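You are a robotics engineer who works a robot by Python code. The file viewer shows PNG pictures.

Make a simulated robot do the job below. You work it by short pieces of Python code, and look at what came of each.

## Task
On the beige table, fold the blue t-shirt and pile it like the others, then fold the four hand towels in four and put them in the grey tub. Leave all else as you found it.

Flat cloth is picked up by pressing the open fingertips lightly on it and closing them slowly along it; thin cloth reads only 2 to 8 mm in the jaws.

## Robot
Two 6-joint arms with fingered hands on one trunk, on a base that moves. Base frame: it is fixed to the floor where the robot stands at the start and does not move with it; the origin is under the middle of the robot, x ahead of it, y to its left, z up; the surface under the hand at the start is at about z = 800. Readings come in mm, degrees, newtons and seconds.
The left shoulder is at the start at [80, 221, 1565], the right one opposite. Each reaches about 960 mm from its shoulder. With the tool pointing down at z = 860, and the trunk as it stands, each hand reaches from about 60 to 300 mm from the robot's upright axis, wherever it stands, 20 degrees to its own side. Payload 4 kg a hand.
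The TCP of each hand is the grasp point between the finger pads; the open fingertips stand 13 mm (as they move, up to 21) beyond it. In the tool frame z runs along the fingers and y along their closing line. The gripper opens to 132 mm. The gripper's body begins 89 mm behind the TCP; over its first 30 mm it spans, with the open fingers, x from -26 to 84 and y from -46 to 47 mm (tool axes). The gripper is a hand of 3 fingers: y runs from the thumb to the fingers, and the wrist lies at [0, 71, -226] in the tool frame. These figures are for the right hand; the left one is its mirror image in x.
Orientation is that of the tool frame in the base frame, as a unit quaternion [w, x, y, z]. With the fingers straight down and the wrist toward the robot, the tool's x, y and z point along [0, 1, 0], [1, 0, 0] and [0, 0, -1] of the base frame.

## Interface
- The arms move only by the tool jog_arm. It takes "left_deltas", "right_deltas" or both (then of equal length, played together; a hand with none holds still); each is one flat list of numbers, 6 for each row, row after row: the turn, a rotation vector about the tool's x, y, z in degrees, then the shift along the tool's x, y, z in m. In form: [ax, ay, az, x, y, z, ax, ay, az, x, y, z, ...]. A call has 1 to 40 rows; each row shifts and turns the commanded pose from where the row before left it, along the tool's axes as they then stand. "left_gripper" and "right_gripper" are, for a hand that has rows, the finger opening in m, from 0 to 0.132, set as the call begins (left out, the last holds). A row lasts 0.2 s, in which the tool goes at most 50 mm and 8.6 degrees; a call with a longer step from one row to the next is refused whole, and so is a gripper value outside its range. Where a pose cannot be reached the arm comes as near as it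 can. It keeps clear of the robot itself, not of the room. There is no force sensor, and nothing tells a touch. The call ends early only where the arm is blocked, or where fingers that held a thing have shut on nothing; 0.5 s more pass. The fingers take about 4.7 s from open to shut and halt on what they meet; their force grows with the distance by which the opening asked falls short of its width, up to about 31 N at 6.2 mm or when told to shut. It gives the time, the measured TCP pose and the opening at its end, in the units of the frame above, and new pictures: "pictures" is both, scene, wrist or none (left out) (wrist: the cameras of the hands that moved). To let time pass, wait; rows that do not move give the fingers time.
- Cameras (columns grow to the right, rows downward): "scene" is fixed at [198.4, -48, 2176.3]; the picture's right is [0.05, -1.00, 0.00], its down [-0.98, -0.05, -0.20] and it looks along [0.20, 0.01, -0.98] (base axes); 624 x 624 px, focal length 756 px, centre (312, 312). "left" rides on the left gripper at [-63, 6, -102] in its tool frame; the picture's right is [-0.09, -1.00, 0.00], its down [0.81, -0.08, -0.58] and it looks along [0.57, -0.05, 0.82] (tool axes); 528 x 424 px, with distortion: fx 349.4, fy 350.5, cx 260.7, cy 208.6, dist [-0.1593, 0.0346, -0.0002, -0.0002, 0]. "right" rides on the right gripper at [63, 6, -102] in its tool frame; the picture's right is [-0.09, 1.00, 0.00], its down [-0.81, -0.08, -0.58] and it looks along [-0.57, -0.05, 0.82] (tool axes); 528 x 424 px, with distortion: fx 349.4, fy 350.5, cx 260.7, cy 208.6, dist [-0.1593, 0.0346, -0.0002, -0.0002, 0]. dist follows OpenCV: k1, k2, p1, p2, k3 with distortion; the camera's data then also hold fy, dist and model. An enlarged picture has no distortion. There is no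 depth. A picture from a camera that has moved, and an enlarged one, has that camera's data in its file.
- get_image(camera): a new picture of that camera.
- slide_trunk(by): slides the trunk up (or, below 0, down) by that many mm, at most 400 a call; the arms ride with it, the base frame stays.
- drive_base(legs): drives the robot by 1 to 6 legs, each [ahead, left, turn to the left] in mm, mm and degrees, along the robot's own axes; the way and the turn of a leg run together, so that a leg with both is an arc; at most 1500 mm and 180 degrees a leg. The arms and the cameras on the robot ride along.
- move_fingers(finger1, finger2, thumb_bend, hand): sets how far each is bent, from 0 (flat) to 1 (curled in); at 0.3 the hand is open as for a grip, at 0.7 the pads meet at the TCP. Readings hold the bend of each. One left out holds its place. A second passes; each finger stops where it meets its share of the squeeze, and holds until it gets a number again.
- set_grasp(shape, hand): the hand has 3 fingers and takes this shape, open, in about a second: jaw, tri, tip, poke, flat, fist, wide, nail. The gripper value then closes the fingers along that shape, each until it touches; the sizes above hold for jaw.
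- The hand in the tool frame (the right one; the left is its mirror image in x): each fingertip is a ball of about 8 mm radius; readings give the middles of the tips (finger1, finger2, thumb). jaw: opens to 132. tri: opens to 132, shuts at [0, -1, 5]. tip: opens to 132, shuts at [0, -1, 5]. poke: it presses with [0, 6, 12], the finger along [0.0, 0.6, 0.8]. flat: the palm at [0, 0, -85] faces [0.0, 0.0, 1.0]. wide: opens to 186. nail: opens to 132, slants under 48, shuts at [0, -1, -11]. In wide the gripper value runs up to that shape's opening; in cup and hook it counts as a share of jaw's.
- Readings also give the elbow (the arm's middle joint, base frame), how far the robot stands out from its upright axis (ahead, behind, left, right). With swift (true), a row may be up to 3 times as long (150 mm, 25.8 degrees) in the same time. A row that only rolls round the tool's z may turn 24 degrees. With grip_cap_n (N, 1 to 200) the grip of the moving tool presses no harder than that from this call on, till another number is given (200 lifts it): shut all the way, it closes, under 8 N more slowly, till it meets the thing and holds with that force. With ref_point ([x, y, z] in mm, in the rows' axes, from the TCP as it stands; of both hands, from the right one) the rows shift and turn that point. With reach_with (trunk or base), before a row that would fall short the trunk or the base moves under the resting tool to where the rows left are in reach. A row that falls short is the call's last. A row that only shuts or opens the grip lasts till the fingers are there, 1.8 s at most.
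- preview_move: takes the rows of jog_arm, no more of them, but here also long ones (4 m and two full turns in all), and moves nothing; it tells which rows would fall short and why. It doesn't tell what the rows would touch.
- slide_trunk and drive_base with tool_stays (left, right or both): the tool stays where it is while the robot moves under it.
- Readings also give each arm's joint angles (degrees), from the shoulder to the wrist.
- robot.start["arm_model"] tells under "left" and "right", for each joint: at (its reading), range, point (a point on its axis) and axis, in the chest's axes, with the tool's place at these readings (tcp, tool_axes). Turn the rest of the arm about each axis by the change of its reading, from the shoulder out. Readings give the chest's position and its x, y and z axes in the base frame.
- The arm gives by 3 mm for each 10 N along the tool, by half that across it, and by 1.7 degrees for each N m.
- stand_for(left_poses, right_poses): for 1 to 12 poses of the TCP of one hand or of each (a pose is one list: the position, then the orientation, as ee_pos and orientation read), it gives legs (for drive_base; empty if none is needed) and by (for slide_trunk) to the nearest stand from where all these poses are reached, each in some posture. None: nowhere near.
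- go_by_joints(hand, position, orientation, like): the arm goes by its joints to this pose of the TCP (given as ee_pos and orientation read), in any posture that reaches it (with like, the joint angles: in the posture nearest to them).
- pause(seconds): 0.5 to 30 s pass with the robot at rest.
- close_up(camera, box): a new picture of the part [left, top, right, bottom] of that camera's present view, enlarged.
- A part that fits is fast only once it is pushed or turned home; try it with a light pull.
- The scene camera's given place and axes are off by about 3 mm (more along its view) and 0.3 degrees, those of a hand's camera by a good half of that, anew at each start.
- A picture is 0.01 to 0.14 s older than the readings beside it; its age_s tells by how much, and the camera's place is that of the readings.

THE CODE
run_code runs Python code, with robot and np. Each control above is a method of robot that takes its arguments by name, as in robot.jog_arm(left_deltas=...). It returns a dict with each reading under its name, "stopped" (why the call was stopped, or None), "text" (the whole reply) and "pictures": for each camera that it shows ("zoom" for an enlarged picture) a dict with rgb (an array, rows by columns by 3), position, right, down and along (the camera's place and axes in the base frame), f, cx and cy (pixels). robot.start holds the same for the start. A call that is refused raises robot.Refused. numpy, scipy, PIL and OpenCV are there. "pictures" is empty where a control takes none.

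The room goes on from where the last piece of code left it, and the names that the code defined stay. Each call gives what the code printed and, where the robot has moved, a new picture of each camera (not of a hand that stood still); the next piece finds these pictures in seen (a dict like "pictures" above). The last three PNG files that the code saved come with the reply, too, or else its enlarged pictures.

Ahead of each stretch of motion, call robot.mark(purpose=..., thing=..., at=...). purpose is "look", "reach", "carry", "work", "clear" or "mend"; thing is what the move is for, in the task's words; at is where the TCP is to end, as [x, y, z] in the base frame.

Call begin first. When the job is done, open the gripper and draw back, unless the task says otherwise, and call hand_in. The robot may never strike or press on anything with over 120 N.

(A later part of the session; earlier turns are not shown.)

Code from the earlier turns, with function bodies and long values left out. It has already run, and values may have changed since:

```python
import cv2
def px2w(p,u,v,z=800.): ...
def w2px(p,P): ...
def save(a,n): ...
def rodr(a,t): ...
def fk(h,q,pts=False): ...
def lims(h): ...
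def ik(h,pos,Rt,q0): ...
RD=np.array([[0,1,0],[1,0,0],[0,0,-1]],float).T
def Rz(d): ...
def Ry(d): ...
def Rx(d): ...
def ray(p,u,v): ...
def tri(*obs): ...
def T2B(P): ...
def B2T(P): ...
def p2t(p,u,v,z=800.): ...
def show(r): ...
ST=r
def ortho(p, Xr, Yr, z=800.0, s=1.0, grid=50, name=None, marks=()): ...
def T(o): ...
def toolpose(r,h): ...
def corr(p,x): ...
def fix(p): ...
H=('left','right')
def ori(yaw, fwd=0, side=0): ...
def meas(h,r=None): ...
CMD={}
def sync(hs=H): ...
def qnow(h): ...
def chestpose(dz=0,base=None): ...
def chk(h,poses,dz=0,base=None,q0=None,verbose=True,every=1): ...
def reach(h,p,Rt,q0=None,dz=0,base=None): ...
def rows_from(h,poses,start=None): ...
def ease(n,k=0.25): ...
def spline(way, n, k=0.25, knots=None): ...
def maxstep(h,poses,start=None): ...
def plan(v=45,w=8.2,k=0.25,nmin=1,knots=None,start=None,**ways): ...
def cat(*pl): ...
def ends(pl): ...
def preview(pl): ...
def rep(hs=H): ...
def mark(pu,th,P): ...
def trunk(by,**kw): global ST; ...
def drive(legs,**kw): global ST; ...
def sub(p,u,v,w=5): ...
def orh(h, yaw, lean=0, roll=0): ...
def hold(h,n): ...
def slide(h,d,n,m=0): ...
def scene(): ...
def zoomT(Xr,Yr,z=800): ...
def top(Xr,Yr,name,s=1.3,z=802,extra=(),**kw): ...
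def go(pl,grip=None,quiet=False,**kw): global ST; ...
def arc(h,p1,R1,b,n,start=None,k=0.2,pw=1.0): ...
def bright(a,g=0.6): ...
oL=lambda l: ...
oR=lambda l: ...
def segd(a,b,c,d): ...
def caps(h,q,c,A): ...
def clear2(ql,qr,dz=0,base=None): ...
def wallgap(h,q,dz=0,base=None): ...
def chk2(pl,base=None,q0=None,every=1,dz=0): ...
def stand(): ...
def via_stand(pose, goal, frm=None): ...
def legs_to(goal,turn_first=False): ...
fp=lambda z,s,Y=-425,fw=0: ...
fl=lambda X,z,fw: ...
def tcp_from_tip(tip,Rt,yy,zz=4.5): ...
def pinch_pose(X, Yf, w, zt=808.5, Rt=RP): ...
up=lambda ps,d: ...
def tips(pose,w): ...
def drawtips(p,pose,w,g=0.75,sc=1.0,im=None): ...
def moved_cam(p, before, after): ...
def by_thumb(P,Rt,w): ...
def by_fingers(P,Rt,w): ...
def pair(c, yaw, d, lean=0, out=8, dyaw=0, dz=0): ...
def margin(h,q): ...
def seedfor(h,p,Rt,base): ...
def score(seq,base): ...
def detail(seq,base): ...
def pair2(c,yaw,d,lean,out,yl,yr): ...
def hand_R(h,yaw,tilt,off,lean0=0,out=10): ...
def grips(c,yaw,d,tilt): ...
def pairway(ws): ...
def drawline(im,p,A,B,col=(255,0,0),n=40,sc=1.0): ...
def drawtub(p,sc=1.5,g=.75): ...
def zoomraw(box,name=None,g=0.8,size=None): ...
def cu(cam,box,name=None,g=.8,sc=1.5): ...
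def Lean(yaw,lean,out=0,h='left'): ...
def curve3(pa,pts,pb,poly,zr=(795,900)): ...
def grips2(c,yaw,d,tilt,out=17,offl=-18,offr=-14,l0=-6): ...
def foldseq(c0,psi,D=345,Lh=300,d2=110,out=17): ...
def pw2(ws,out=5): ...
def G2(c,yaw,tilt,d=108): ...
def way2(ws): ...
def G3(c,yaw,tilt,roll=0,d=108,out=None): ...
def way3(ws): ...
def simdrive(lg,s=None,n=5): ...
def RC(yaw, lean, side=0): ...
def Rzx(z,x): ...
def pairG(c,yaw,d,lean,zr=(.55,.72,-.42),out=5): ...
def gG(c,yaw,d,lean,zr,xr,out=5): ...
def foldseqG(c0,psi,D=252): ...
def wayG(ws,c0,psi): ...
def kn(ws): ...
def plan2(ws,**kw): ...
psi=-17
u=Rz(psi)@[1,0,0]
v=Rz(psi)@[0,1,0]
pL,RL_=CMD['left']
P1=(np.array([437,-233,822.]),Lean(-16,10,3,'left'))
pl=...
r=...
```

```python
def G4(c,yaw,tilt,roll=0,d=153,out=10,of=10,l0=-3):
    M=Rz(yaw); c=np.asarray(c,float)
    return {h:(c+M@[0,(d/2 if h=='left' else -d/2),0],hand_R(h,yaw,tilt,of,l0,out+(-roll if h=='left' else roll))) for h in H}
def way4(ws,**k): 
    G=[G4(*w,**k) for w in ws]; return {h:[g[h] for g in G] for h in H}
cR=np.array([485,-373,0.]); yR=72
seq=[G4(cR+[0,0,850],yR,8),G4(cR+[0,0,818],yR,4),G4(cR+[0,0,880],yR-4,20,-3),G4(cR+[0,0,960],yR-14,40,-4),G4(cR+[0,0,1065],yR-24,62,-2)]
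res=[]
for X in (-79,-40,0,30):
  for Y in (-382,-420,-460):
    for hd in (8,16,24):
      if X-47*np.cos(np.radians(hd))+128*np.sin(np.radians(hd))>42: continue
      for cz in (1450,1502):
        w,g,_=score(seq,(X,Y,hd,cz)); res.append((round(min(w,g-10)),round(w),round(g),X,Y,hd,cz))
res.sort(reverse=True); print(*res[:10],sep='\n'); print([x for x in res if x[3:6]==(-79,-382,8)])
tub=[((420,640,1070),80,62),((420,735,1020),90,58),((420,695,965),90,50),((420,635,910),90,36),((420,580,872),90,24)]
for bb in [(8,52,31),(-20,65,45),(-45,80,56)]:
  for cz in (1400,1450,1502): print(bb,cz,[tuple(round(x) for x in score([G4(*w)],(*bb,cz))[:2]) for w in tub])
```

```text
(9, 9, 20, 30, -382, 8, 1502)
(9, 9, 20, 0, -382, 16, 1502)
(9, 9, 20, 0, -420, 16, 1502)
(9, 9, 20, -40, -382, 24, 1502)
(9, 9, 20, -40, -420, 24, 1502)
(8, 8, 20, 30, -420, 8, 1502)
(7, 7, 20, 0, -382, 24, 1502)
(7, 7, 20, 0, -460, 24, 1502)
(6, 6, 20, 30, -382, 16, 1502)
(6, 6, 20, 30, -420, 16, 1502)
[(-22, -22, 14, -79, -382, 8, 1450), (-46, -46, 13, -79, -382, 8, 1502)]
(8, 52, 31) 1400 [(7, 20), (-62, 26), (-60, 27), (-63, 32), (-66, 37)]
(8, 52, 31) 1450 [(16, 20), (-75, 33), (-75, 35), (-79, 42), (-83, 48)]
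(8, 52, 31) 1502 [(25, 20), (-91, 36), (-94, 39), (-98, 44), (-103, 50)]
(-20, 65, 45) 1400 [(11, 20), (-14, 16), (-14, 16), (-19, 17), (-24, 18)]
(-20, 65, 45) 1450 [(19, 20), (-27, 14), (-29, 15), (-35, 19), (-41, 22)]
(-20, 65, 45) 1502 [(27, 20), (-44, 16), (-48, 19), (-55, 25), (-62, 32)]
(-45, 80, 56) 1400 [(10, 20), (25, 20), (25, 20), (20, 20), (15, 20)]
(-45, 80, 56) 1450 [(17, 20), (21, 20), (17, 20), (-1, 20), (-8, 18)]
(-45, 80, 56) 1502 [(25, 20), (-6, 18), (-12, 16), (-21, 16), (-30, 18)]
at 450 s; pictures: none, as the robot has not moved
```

```python
Gr=(-22,-385,20,stand()[3])
hv=G4(cR+[0,0,872],yR,16); hv0={h:via_stand(hv[h],Gr) for h in H}; print({h:hv0[h][0].round() for h in H})
mid={'left':(np.array([385,-335,885.]),Lean(25,24,8,'left')),'right':(np.array([430,-505,888.]),Rz(65)@Ry(-28)@Rx(12)@RD)}
pl=plan2({h:[mid[h],hv0[h]] for h in H}); chk2(pl,every=2); r=preview(pl)
if 'every row is in reach' in r['text']:
    mark('reach','green hand towel',cR+[0,0,818])
    go(pl,grip={'left':55,'right':55}); drive(legs_to(Gr)); print(stand())
    L=robot.get_image(camera='left')['pictures']['left']; Rr=robot.get_image(camera='right')['pictures']['right']
    g=G4(cR+[0,0,818],yR,4)
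    save(np.hstack([drawtips(L,g['left'],55,sc=1.4),drawtips(Rr,g['right'],55,sc=1.4)]),'a.png')
    zz=top((280,700),(-620,-160),'z.png',s=1.8)
```

```text
{'left': array([ 353., -438.,  872.]), 'right': array([ 485., -515.,  872.])}
0 [422, -248, 884] e0 [-18, 9, 85, 3, -109, 0] wall318 | [366, -499, 885] e0 [3, -14, 107, -4, -92, -56] wall389 gap 175
2 [405, -286, 885] e0 [-24, 6, 87, 10, -107, 20] wall341 | [397, -502, 887] e0 [4, -5, 99, -5, -100, -62] wall335 gap 139
4 [388, -328, 885] e0 [-31, 5, 89, 16, -101, 42] wall363 | [426, -504, 888] e0 [5, 5, 89, -6, -107, -68] wall271 gap 99
6 [374, -366, 884] e0 [-36, 5, 88, 21, -94, 62] wall378 | [449, -508, 887] e0 [3, 10, 82, -11, -108, -69] wall238 gap 62
8 [362, -402, 879] e0 [-40, 6, 87, 24, -85, 79] wall383 | [469, -511, 881] e0 [1, 14, 76, -16, -107, -68] wall216 gap 36
10 [354, -432, 873] e0 [-43, 7, 84, 25, -76, 93] wall379 | [482, -514, 874] e0 [-1, 18, 70, -21, -106, -67] wall200 gap 22
11 [353, -438, 872] e0 [-44, 7, 84, 25, -74, 97] wall378 | [485, -515, 872] e0 [-1, 18, 69, -22, -106, -66] wall197 gap 16
12 rows: every row is in reach
left fingertips at the last pose, as now bent (base frame): [[461.0, -324.0, 875.0], [438.0, -320.0, 869.0], [444.0, -366.0, 864.0]]
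right fingertips at the last pose, as now bent (base frame): [[582.0, -366.0, 872.0], [606.0, -368.0, 869.0], [590.0, -407.0, 863.0]]
t=452.9 left at [ 352.6 -439.3  872.4] d [-0.1 -1.   0.4] ang 0.5 w 54.6 q [-45   7  85  24 -74  98] tipz [869.5, 864.4, 852.7] cz 1502.0
t=452.9 right at [ 485.6 -516.1  870.9] d [ 0.5 -1.2 -1.1] ang 0.4 w 54.6 q [  -1   18   70  -21 -106  -67] tipz [866.9, 864.3, 851.0] cz 1502.0
t 455.0 stopped None
left [ 413.  -349.8  872.5] w 54.6 q [-44.6, 6.5, 0.0, 84.7, 24.5, -73.9, 97.5]
right [ 559. -397.  871.] w 54.6 q [-1.2, 17.6, 0.0, 70.4, -21.3, -106.0, -66.6]
base [ -16.3 -382.6] 33.8 chest z 1502.0
[ -16.30178214 -382.63080365   20.25       1502.        ]
at 455 s; pictures: scene, right, left, a.png, z.png
```

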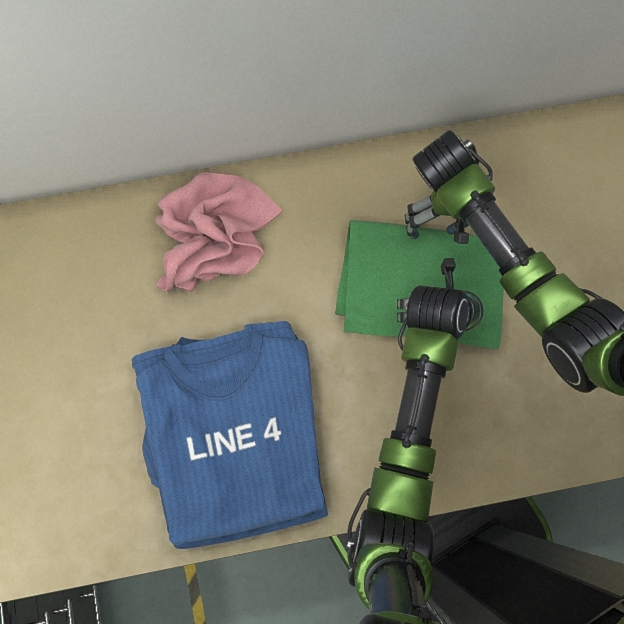

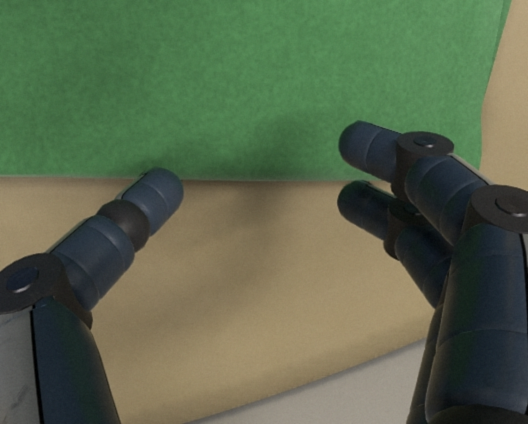

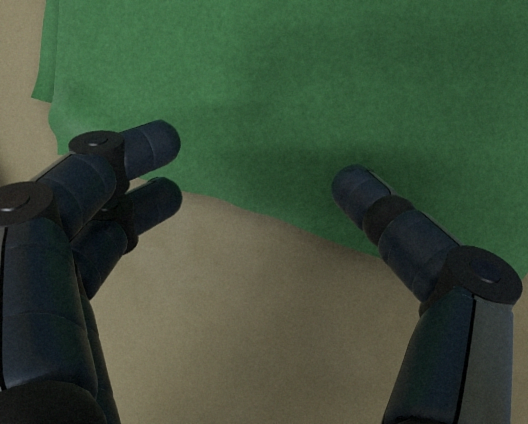

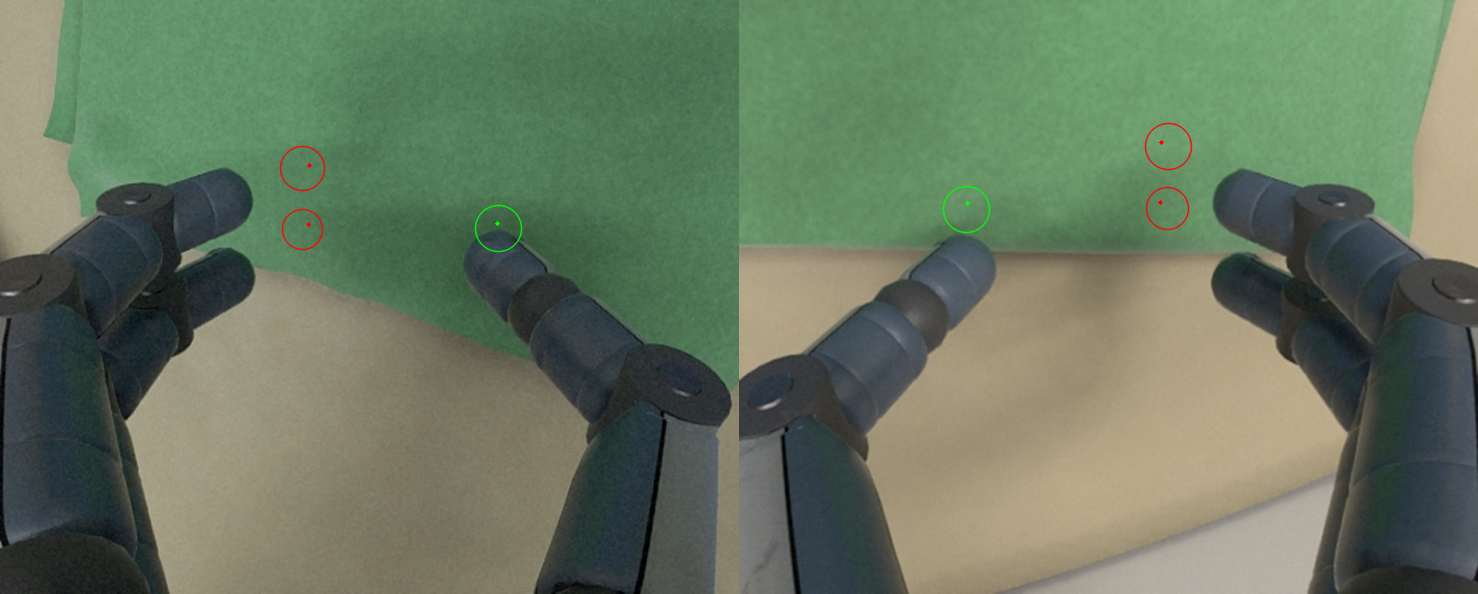

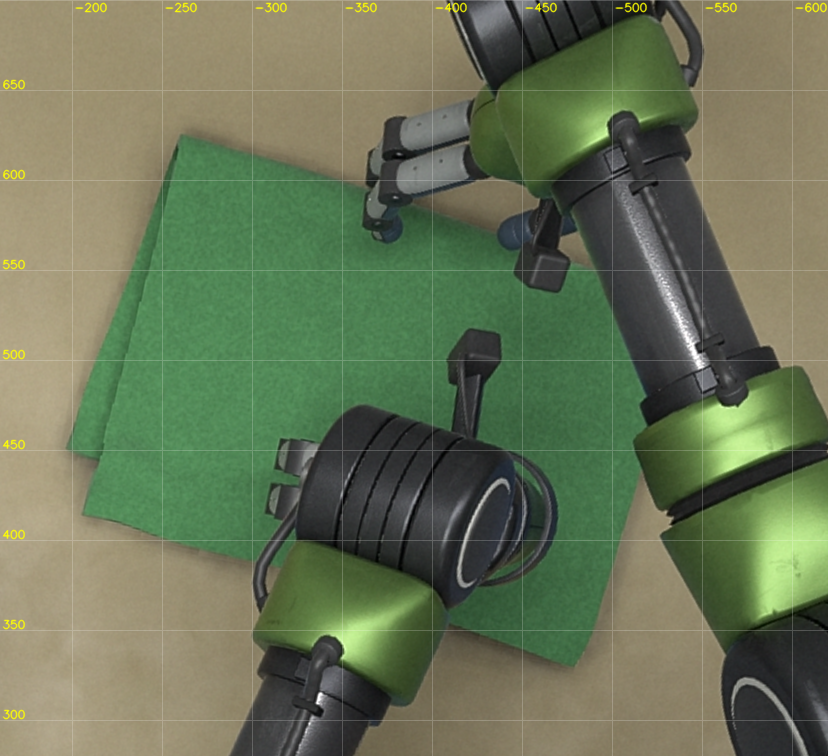

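```python
cR=np.array([488.5,-374,0]); g=G4(cR+[0,0,817.5],yR,4,0,146,12); print(np.round(tips(g['left'],55)).tolist(),np.round(tips(g['right'],55)).tolist())
pl=plan(v=18,**{h:[g[h]] for h in H}); pl=cat(pl,{h:[g[h]] for h in H}); chk2(pl,every=3); r=preview(pl)
if 'every row is in reach' in r['text']:
    go(pl); r=go({h:hold(h,11) for h in H},grip={'left':0,'right':0},pictures='wrist'); print(ST['left_bend'],ST['right_bend'])
    zz=top((280,700),(-620,-160),'z.png',s=1.8)
```

```text
[[414.0, -315.0, 811.0], [437.0, -318.0, 816.0], [415.0, -388.0, 813.0]] [[550.0, -360.0, 816.0], [574.0, -363.0, 811.0], [552.0, -433.0, 813.0]]
0 [414, -350, 861] e0 [-43, 7, 82, 28, -72, 94] wall308 | [559, -397, 860] e0 [-2, 20, 64, -23, -105, -65] wall120 gap 21
3 [419, -351, 818] e0 [-38, 8, 71, 41, -66, 83] wall301 | [558, -397, 818] e0 [-5, 32, 36, -27, -99, -58] wall104 gap 21
4 [419, -351, 818] e0 [-38, 8, 71, 41, -66, 83] wall301 | [558, -397, 818] e0 [-5, 32, 36, -27, -99, -58] wall104 gap 21
5 rows: every row is in reach
left fingertips at the last pose, as now bent (base frame): [[499.0, -208.0, 816.0], [476.0, -209.0, 809.0], [494.0, -279.0, 813.0]]
right fingertips at the last pose, as now bent (base frame): [[619.0, -221.0, 816.0], [642.0, -219.0, 811.0], [638.0, -292.0, 813.0]]
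t=456.6 left at [ 419.4 -351.5  820.2] d [ 0.4 -0.   2.7] ang 0.3 w 55.0 q [-38   8  73  40 -66  83] tipz [810.5, 804.9, 807.4] cz 1502.3
t=456.6 right at [ 558.8 -395.6  820.3] d [0.8 0.9 2.8] ang 0.5 w 55.0 q [  -5   30   40  -27 -100  -58] tipz [809.6, 805.4, 808.1] cz 1502.3
t=461.3 left at [ 420.8 -351.6  819.4] d [ 1.8 -0.1  1.9] ang 0.5 w 7.4 q [-38   8  72  40 -66  83] tipz [807.2, 806.6, 809.8] cz 1502.1
t=461.3 right at [ 557.9 -395.2  818.8] d [0.  1.3 1.3] ang 0.3 w 10.1 q [  -5   30   40  -27 -100  -58] tipz [807.4, 806.8, 809.8] cz 1502.1
[0.67, 0.65, 0.73] [0.67, 0.65, 0.75]
at 461 s; pictures: scene, right, left, z.png
```

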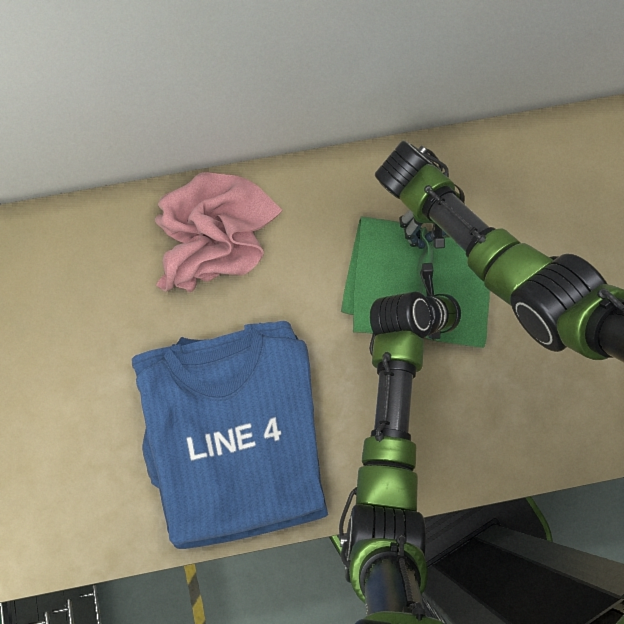

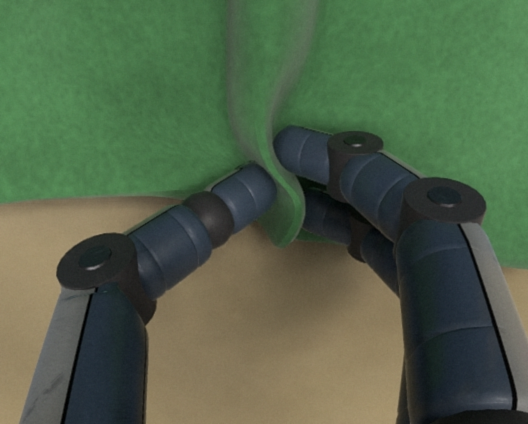

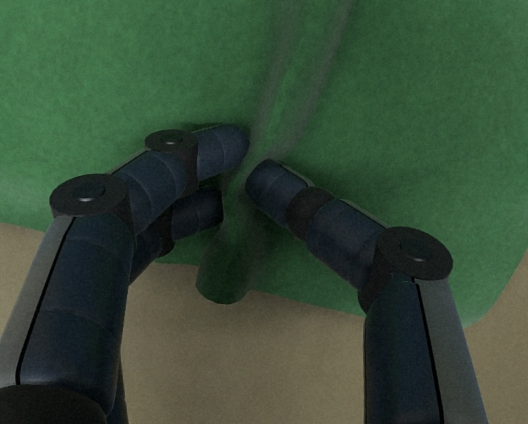

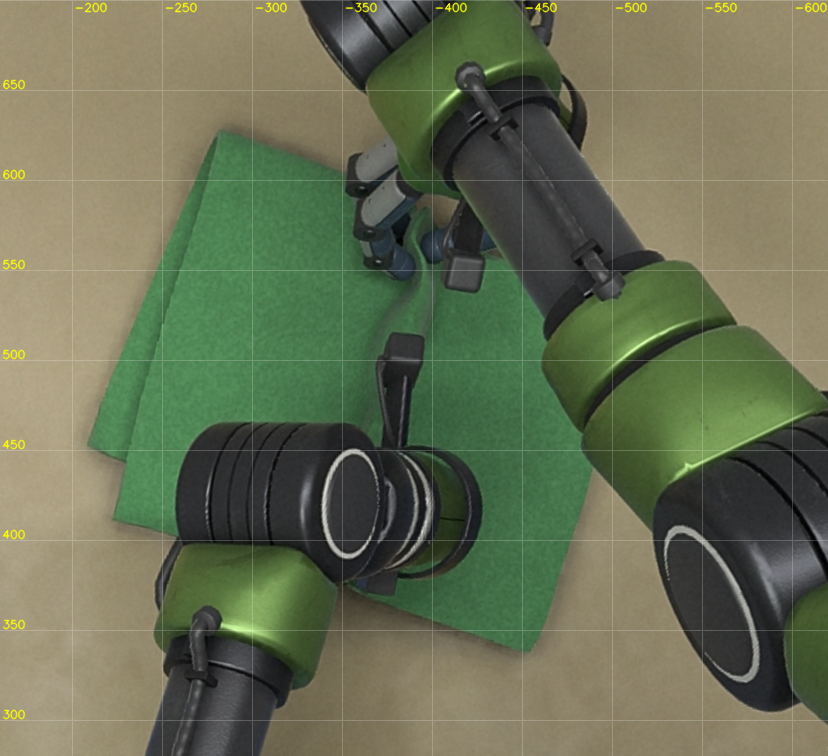

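```python
lift=[(cR+[-2,0,875],yR-3,19,-3,146,12),(cR+[-5,2,960],yR-12,41,-4,146,12),(cR+[-5,10,1078],yR-22,63,-2,147,12)]
pl=plan2(way4(lift),v=30); chk2(pl,every=3); r=preview(pl)
if 'every row is in reach' in r['text']:
    mark('work','green hand towel',cR+[-5,10,1078])
    r=go(pl,pictures='wrist'); print(ST['left_bend'],ST['right_bend'])
    zz=zoomT((350,600),(-520,-230),1000); save(cv2.resize(bright(zz['rgb'],.8),None,fx=1.3,fy=1.3,interpolation=cv2.INTER_CUBIC),'z.png')
GT3=(-52,78,56); simdrive(legs_to(GT3),n=10)
```

```text
0 [419, -351, 825] e0 [-39, 8, 74, 38, -67, 84] wall304 | [558, -397, 825] e0 [-4, 28, 44, -26, -101, -59] wall108 gap 21
3 [418, -348, 874] e0 [-45, 5, 86, 22, -71, 92] wall320 | [555, -400, 874] e0 [0, 15, 74, -19, -106, -64] wall137 gap 22
6 [419, -341, 928] e0 [-51, 4, 95, 7, -79, 93] wall336 | [550, -406, 928] e0 [6, 7, 93, -9, -106, -63] wall172 gap 22
9 [422, -330, 993] e0 [-56, 3, 103, -6, -87, 89] wall333 | [544, -410, 993] e0 [12, 0, 109, 3, -106, -60] wall211 gap 22
12 [426, -319, 1066] e0 [-60, 3, 111, -18, -95, 81] wall329 | [540, -411, 1066] e0 [16, -4, 121, 13, -105, -56] wall215 gap 22
13 [427, -317, 1078] e0 [-60, 3, 112, -20, -96, 80] wall328 | [540, -411, 1078] e0 [17, -4, 123, 15, -105, -55] wall215 gap 22
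14 rows: every row is in reach
left fingertips at the last pose, as now bent (base frame): [[503.0, -204.0, 1087.0], [482.0, -191.0, 1089.0], [490.0, -209.0, 1073.0]]
right fingertips at the last pose, as now bent (base frame): [[611.0, -259.0, 1085.0], [633.0, -265.0, 1094.0], [620.0, -274.0, 1075.0]]
t=464.7 left at [ 427.5 -316.7 1077.9] d [ 0.3  0.1 -0.1] ang 0.3 w 5.1 q [-60   3 112 -20 -96  80] tipz [1080.5, 1080.6, 1068.3] cz 1502.0
t=464.7 right at [ 538.9 -410.9 1078.9] d [-0.9  0.3  0.9] ang 0.2 w 9.0 q [  17   -5  124   15 -105  -55] tipz [1077.9, 1086.2, 1070.8] cz 1502.0
[0.66, 0.65, 0.75] [0.66, 0.64, 0.77]
[  -7. -337.] 24 [[432.0, -243.0], [549.0, -330.0]] col 2 Yext 14
[  -0. -290.] 27 [[432.0, -169.0], [554.0, -249.0]] col 17 Yext 66
[   3. -243.] 31 [[427.0, -96.0], [554.0, -168.0]] col 29 Yext 117
[   4. -196.] 35 [[418.0, -23.0], [549.0, -87.0]] col 38 Yext 168
[   2. -150.] 38 [[404.0, 49.0], [539.0, -6.0]] col 44 Yext 217
[  -3. -103.] 42 [[386.0, 121.0], [524.0, 74.0]] col 47 Yext 265
[-11. -57.] 45 [[363.0, 191.0], [504.0, 153.0]] col 47 Yext 312
[-22. -11.] 49 [[336.0, 259.0], [479.0, 230.0]] col 44 Yext 357
[-36.  34.] 52 [[305.0, 326.0], [449.0, 306.0]] col 37 Yext 400
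[-52.  78.] 56 [[270.0, 391.0], [415.0, 379.0]] col 28 Yext 442
at 465 s; pictures: scene, right, left, z.png
```

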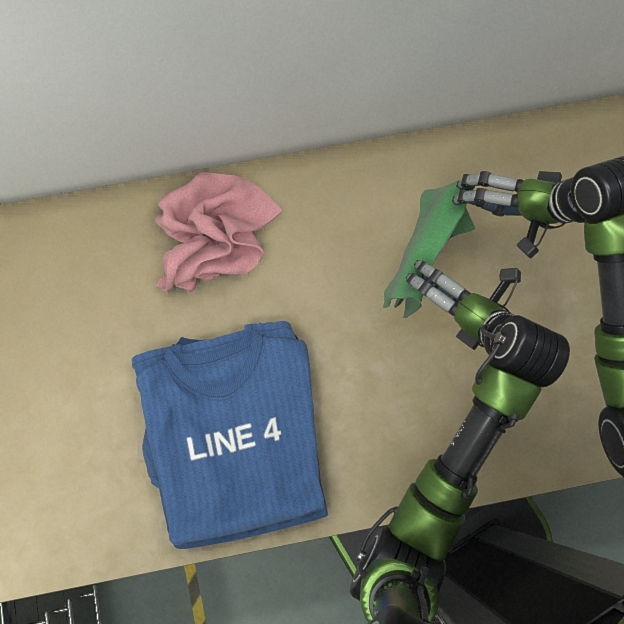

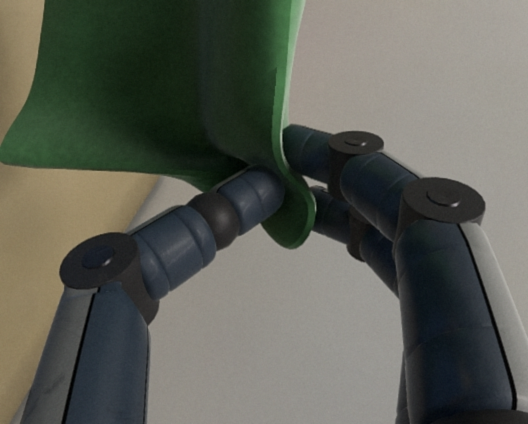

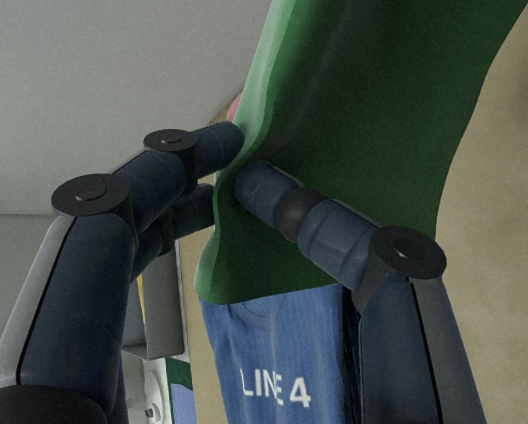

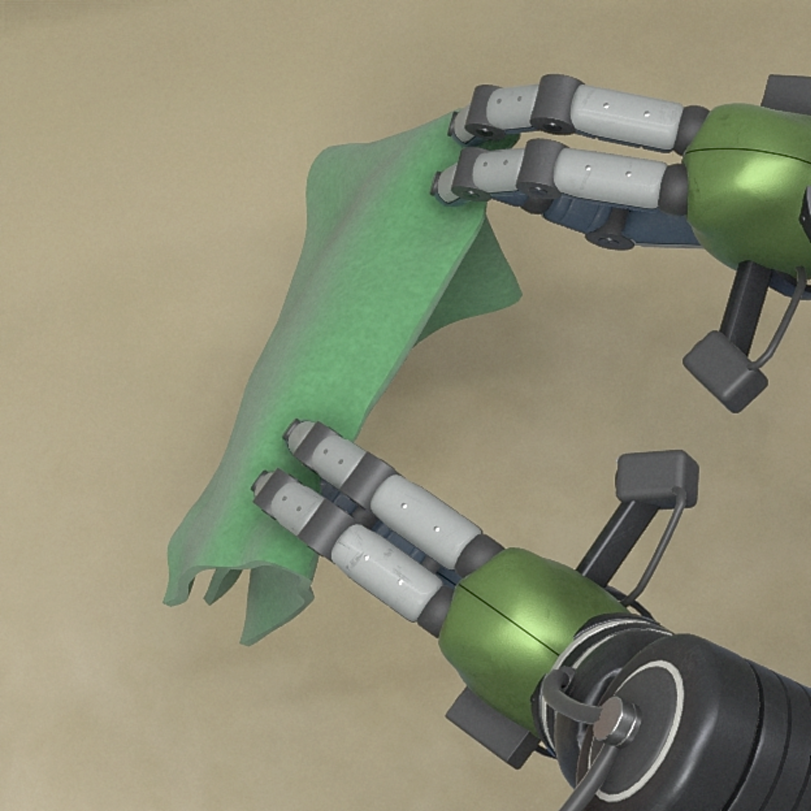

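```python
Rr=r['pictures']['right']; P,_=T(tri((zz,521/1.3,296/1.3),(Rr,0.5,160))); print(P,_,Rz(-50)@(P-meas('right')[0]))
mark('carry','green hand towel',(420,578,872))
drive(legs_to((-56,78,56))); print(ST['text'][-100:]); s=stand(); print(s,ST['left_bend'],ST['right_bend'])
tub=[((400,560,1085),88,62,0,147,12),((420,745,1060),90,62,0,147,12),((420,765,985),90,60,0,147,12),((420,700,958),90,52,0,147,12),((420,635,912),90,37,0,147,12),((420,580,872),90,24,0,147,12)]
for cz in (1380,1410,1440,1502): print(cz,[tuple(round(x) for x in score([G4(*w)],(*s[:3],cz))[:2]) for w in tub])
```

```text
[ 518.7 -444.3  966.7] [0.5, 0.5] [ -38.58467565   -5.97038073 -112.2       ]
t 467.7 stopped None
left [ 262.2  399.  1078.2] w 4.7 q [-60.6, 2.7, 0.0, 112.5, -20.2, -96.0, 79.6]
right [ 407.7  388.1 1078.9] w 9.0 q [17.3, -5.0, 0.0, 123.8, 14.8, -105.4, -55.1]
base [-59.7  81.2] 69.5 chest z 1502.0
, 1502.0]
chest axes: [[0.3469, 0.9379, -0.003], [-0.9379, 0.3469, -0.0027], [-0.0015, 0.0038, 1.0]]
[ -59.74831613   81.15761652   55.95       1502.        ] [0.66, 0.64, 0.75] [0.66, 0.65, 0.77]
1380 [(-7, 24), (23, 22), (-7, 19), (27, 22), (18, 22), (13, 22)]
1410 [(2, 22), (27, 22), (-15, 16), (19, 22), (18, 22), (-2, 21)]
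1440 [(6, 22), (25, 22), (-24, 14), (-1, 22), (-3, 21), (-13, 19)]
1502 [(15, 22), (-3, 21), (-46, 13), (-24, 14), (-27, 16), (-38, 19)]
at 468 s; pictures: scene, right, left
```

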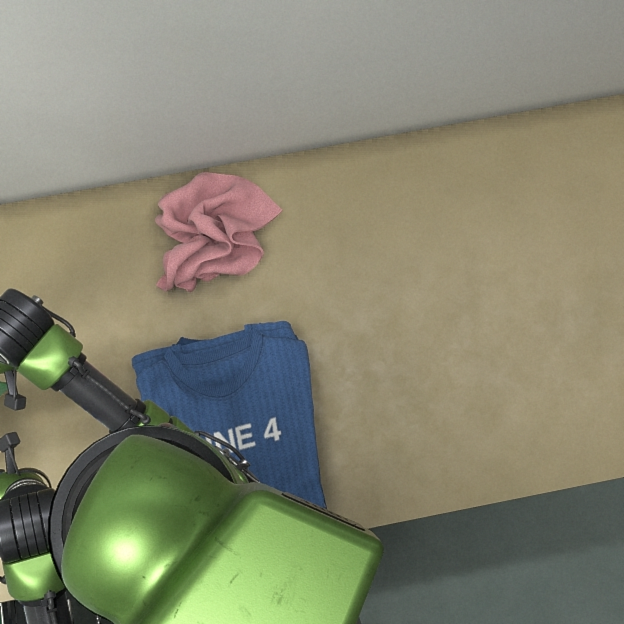

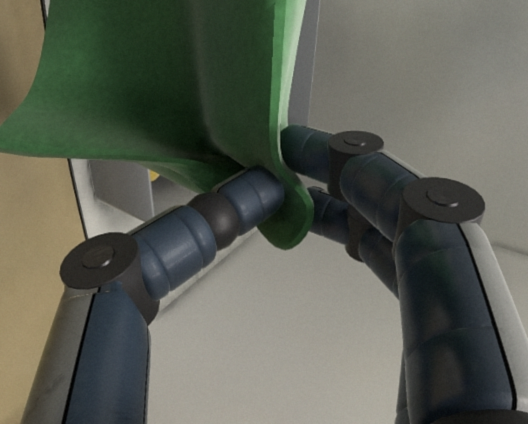

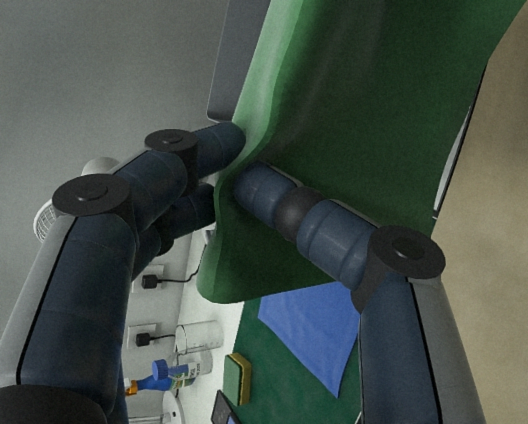

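```python
w1=[((385,560,1082),89,62,0,147,12),((423,738,1077),90,62,0,147,12)]
w2=[((423,688,938),90,52,0,147,12),((423,634,908),90,38,0,147,12),((423,580,873),90,24,0,147,12)]
pl=plan2(way4(w1)); q=chk2(pl,every=3); r=preview(pl)
st=G4((423,738,953),90,62,0,147,12); chk2(plan(v=26,start=st,knots=[0,1,2.1,3.3],**way4(w2)),base=(*s[:3],1378),q0=q,every=2)
if 'every row is in reach' in r['text']:
    go(pl); trunk(-124)
    L=robot.get_image(camera='left')['pictures']['left']; Rr=robot.get_image(camera='right')['pictures']['right']
    save(np.hstack([drawtub(L),drawtub(Rr)]),'hands.png')
```

```text
0 [268, 416, 1079] e0 [-57, 4, 111, -19, -95, 78] wall465 | [414, 406, 1080] e0 [15, -2, 120, 14, -105, -54] wall287 gap 22
3 [302, 525, 1082] e0 [-43, 12, 101, -15, -92, 69] wall424 | [449, 521, 1082] e0 [8, 15, 100, 13, -102, -51] wall241 gap 22
6 [331, 644, 1081] e0 [-31, 23, 86, -11, -86, 60] wall392 | [478, 643, 1081] e0 [2, 34, 71, 12, -91, -49] wall206 gap 22
9 [350, 738, 1077] e0 [-24, 33, 69, -8, -78, 55] wall372 | [496, 738, 1077] e0 [-1, 56, 29, 12, -72, -50] wall187 gap 22
10 rows: every row is in reach
left fingertips at the last pose, as now bent (base frame): [[178.0, 811.0, 1087.0], [153.0, 807.0, 1089.0], [170.0, 797.0, 1077.0]]
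right fingertips at the last pose, as now bent (base frame): [[295.0, 837.0, 1084.0], [316.0, 848.0, 1092.0], [312.0, 831.0, 1077.0]]
0 [350, 728, 951] e0 [-24, 32, 70, -6, -80, 55] wall372 | [496, 728, 951] e0 [-1, 55, 32, 11, -75, -50] wall187 gap 22
2 [350, 687, 938] e0 [-25, 31, 73, 0, -86, 57] wall372 | [496, 687, 938] e0 [-1, 51, 41, 6, -86, -49] wall187 gap 22
4 [350, 645, 915] e0 [-25, 31, 74, 9, -91, 61] wall372 | [496, 645, 915] e0 [-1, 50, 41, 0, -95, -48] wall187 gap 22
6 [350, 606, 890] e0 [-25, 30, 72, 18, -94, 63] wall372 | [496, 606, 890] e0 [-1, 51, 36, -6, -100, -48] wall187 gap 22
8 [350, 580, 873] e0 [-25, 30, 70, 23, -95, 65] wall372 | [496, 580, 873] e0 [-1, 53, 30, -9, -102, -48] wall187 gap 22
t=474.0 left at [ 353.5  735.5 1077.3] d [ 4.  -2.5  0.3] ang 0.5 w 4.7 q [-24  32  71  -8 -79  54] tipz [1078.4, 1081.2, 1068.2] cz 1502.0
t=474.0 right at [ 498.9  736.8 1076.5] d [ 2.4 -1.2 -0.5] ang 0.4 w 9.0 q [ -1  54  34  12 -74 -50] tipz [1075.0, 1082.2, 1068.5] cz 1502.0
None
t=476.1 left at [352.9 736.3 953.9] d [0. 0. 0.] ang 0.0 w 4.7 q [-24  32  71  -8 -79  55] tipz [955.0, 957.8, 944.8] cz 1378.4
t=476.1 right at [498.6 737.5 953.5] d [0. 0. 0.] ang 0.0 w 9.0 q [ -1  54  34  12 -74 -50] tipz [951.9, 959.2, 945.5] cz 1378.4
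at 476 s; pictures: scene, right, left, hands.png
```

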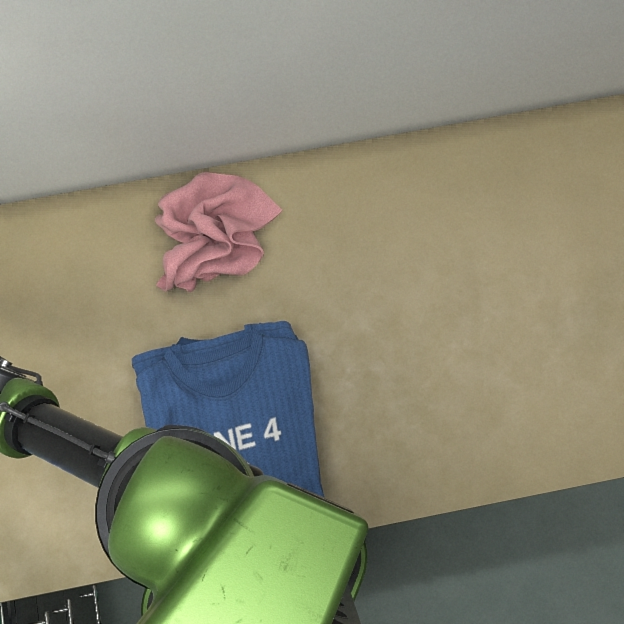

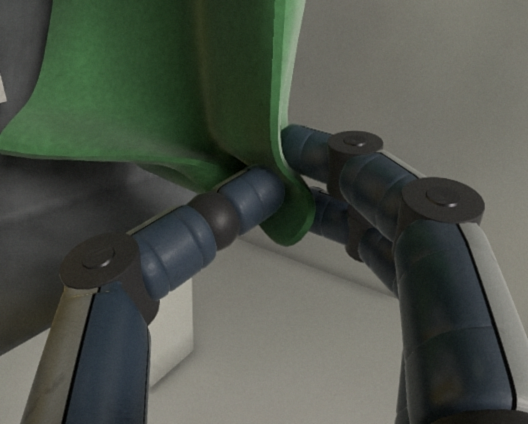

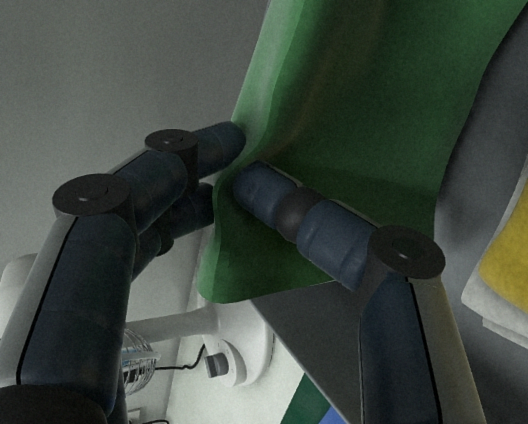

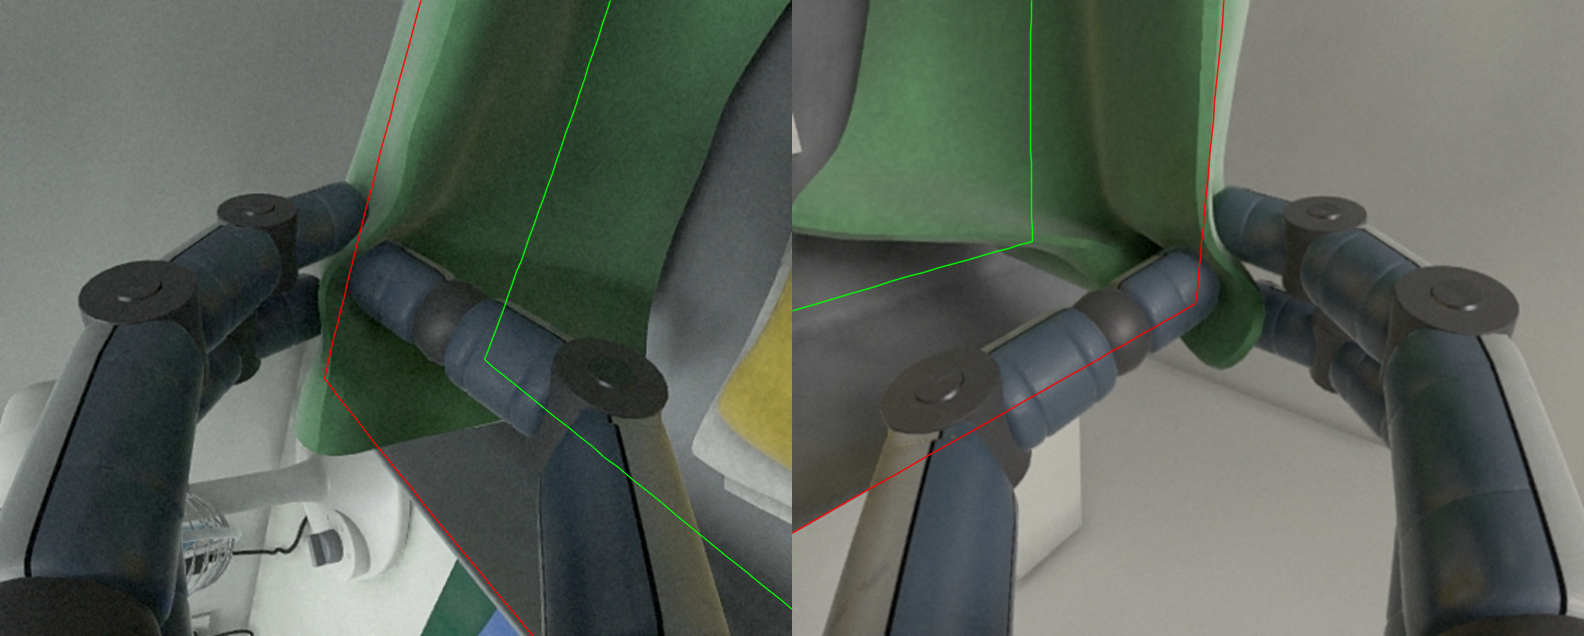

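```python
w2=[((423,688,940),90,52,0,147,12),((423,632,910),90,38,0,147,12),((423,578,874),90,24,0,147,12)]
pl=plan2(way4(w2),v=24); r=preview(pl)
if 'every row is in reach' in r['text']:
    r=go(pl,pictures='wrist'); print(ST['left_bend'],ST['right_bend'])
```

```text
9 rows: every row is in reach
left fingertips at the last pose, as now bent (base frame): [[211.0, 660.0, 873.0], [186.0, 657.0, 874.0], [204.0, 642.0, 873.0]]
right fingertips at the last pose, as now bent (base frame): [[330.0, 684.0, 873.0], [351.0, 698.0, 876.0], [348.0, 676.0, 873.0]]
t=479.6 left at [350.1 578.5 874.5] d [0.6 0.5 0.5] ang 0.7 w 4.3 q [-26  29  73  23 -95  65] tipz [867.0, 867.5, 865.5] cz 1378.4
t=479.6 right at [496.4 578.1 873.1] d [-0.1  0.1 -0.9] ang 0.6 w 8.2 q [   0   49   38   -9 -105  -49] tipz [864.7, 868.4, 862.7] cz 1378.4
[0.67, 0.64, 0.74] [0.67, 0.65, 0.75]
at 480 s; pictures: scene, right, left
```

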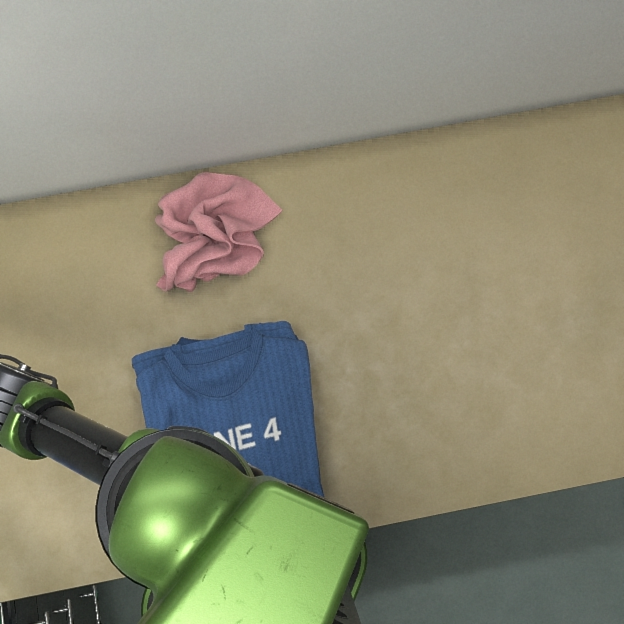

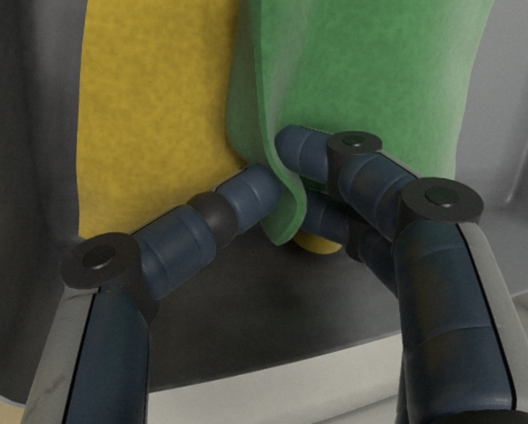

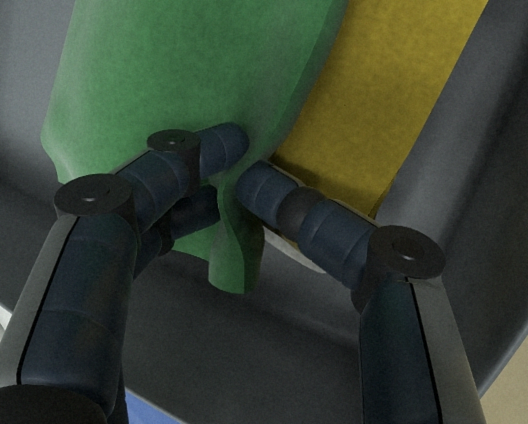

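```python
Rr=r['pictures']['right']; L=r['pictures']['left']
zb=cu('right',[170,0,370,200],'b.png',sc=1.7)
a=ortho([L],(240,580),(490,760),z=850,s=1.8); b=ortho([Rr],(240,580),(490,760),z=850,s=1.8)
save(bright(np.hstack([a,b]),.8),'o.png')
```

```text
at 480 s; pictures: b.png, o.png
```

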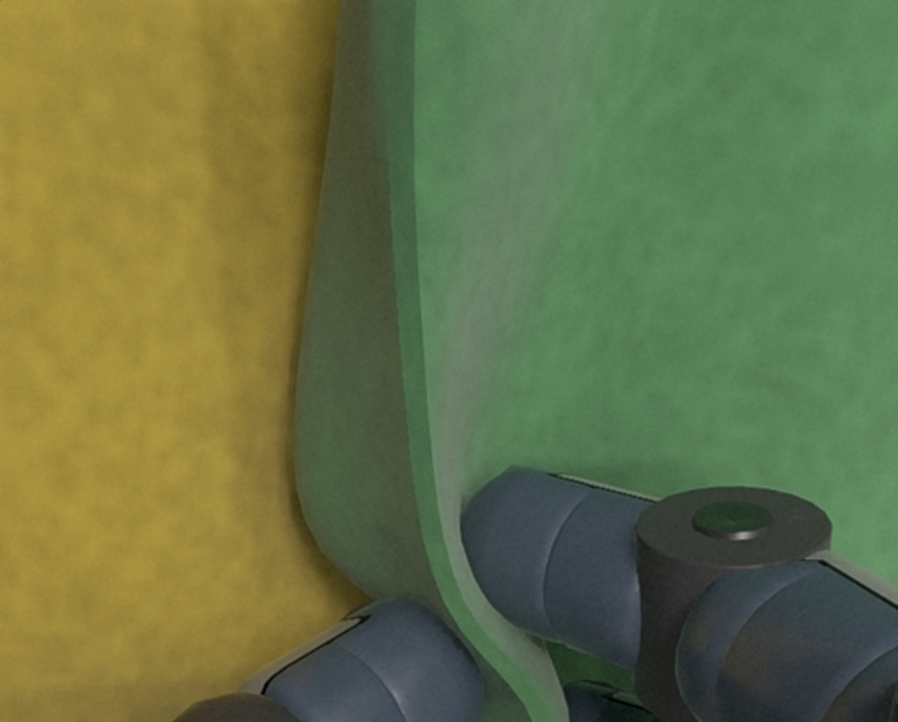

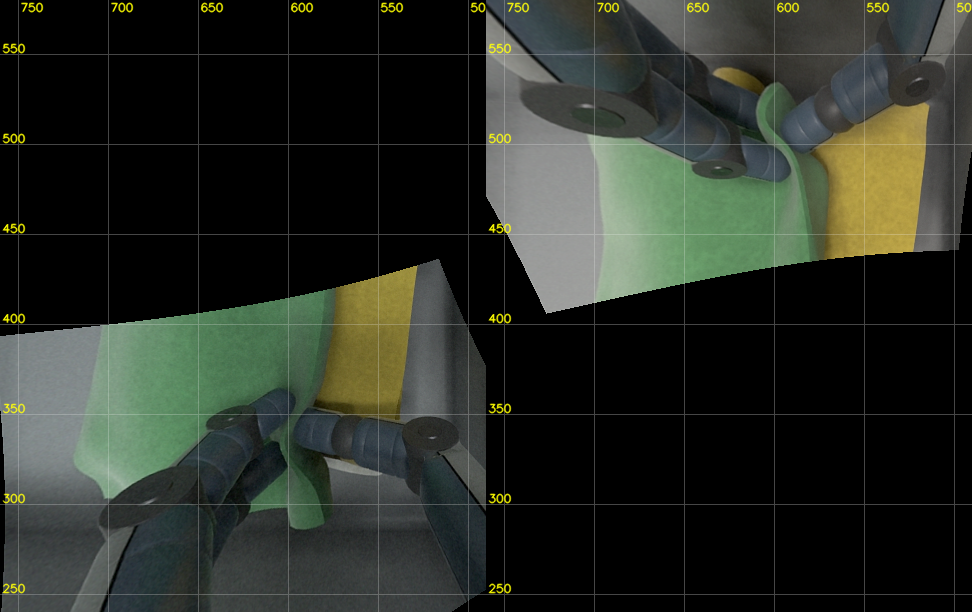

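```python
g=G4((423,576,872),90,20,0,147,12)
pl=cat({h:spline([CMD[h],g[h]],2)+[g[h]]*5 for h in H},plan(v=20,start=g,**way4([((423,580,905),90,27,0,147,12)])))
chk2(pl,every=4); r=preview(pl)
if 'every row is in reach' in r['text']:
    mark('clear','green hand towel',(423,580,1030))
    r=go(pl,grip={'left':42,'right':42},pictures='wrist')
```

```text
0 [350, 577, 873] e0 [-25, 31, 70, 25, -96, 65] wall372 | [496, 577, 873] e0 [-1, 54, 28, -10, -102, -48] wall187 gap 22
4 [350, 576, 872] e0 [-24, 31, 68, 27, -96, 65] wall372 | [496, 576, 872] e0 [-1, 59, 18, -11, -99, -47] wall187 gap 22
8 [350, 580, 905] e0 [-26, 30, 76, 21, -98, 67] wall372 | [496, 580, 905] e0 [0, 48, 46, -8, -109, -50] wall187 gap 22
9 rows: every row is in reach
left fingertips at the last pose, as now bent (base frame): [[211.0, 661.0, 905.0], [185.0, 658.0, 906.0], [204.0, 644.0, 903.0]]
right fingertips at the last pose, as now bent (base frame): [[330.0, 686.0, 905.0], [351.0, 699.0, 908.0], [348.0, 677.0, 903.0]]
t=483.5 left at [349.3 579.4 903.2] d [-0.2 -0.6 -1.8] ang 0.4 w 42.5 q [-27  29  78  21 -98  67] tipz [905.4, 898.3, 879.6] cz 1378.3
t=483.5 right at [496.7 578.  904.3] d [ 0.2 -2.  -0.7] ang 0.4 w 42.5 q [   0   46   50   -8 -111  -51] tipz [905.0, 902.2, 880.9] cz 1378.3
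at 484 s; pictures: scene, right, left
```

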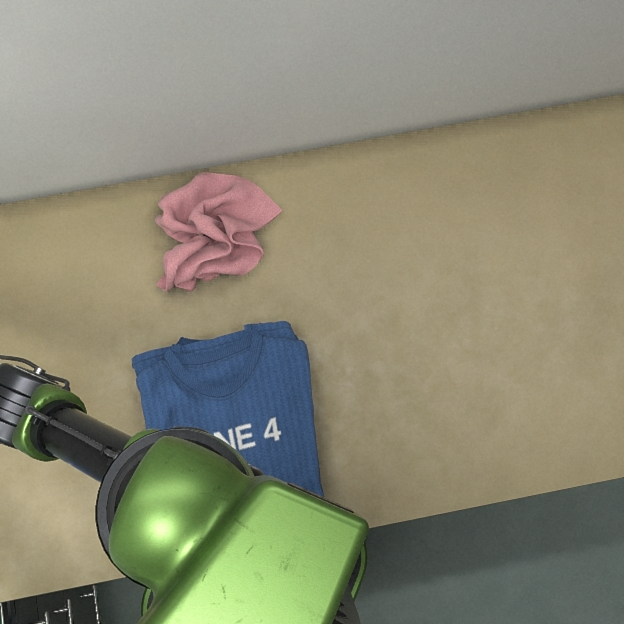

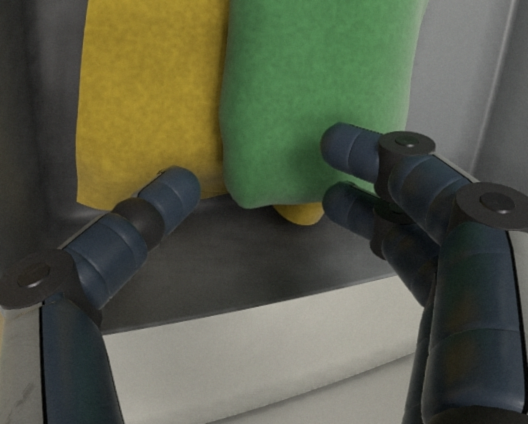

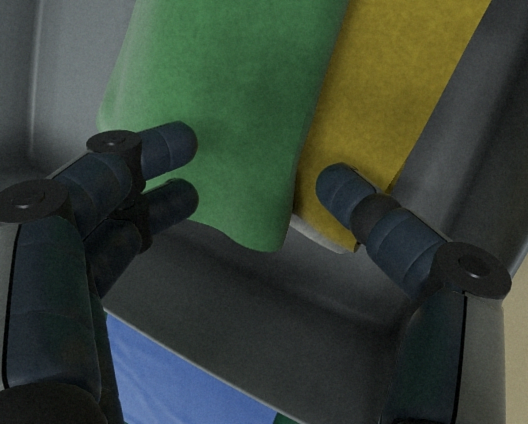

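```python
trunk(124)
L=robot.get_image(camera='left')['pictures']['left']; Rr=robot.get_image(camera='right')['pictures']['right']
a=ortho([L],(220,600),(470,870),z=845,s=1.6); b=ortho([Rr],(220,600),(470,870),z=845,s=1.6)
save(bright(np.hstack([a,b]),.8),'o.png')
```

```text
None
t=485.5 left at [ 349.1  579.1 1027.2] d [0. 0. 0.] ang 0.0 w 42.5 q [-27  29  78  21 -98  67] tipz [1029.4, 1022.3, 1003.5] cz 1502.3
t=485.5 right at [ 496.7  577.6 1027.9] d [0. 0. 0.] ang 0.0 w 42.5 q [   0   46   50   -8 -111  -51] tipz [1028.6, 1025.8, 1004.5] cz 1502.3
at 486 s; pictures: scene, right, left, o.png
```

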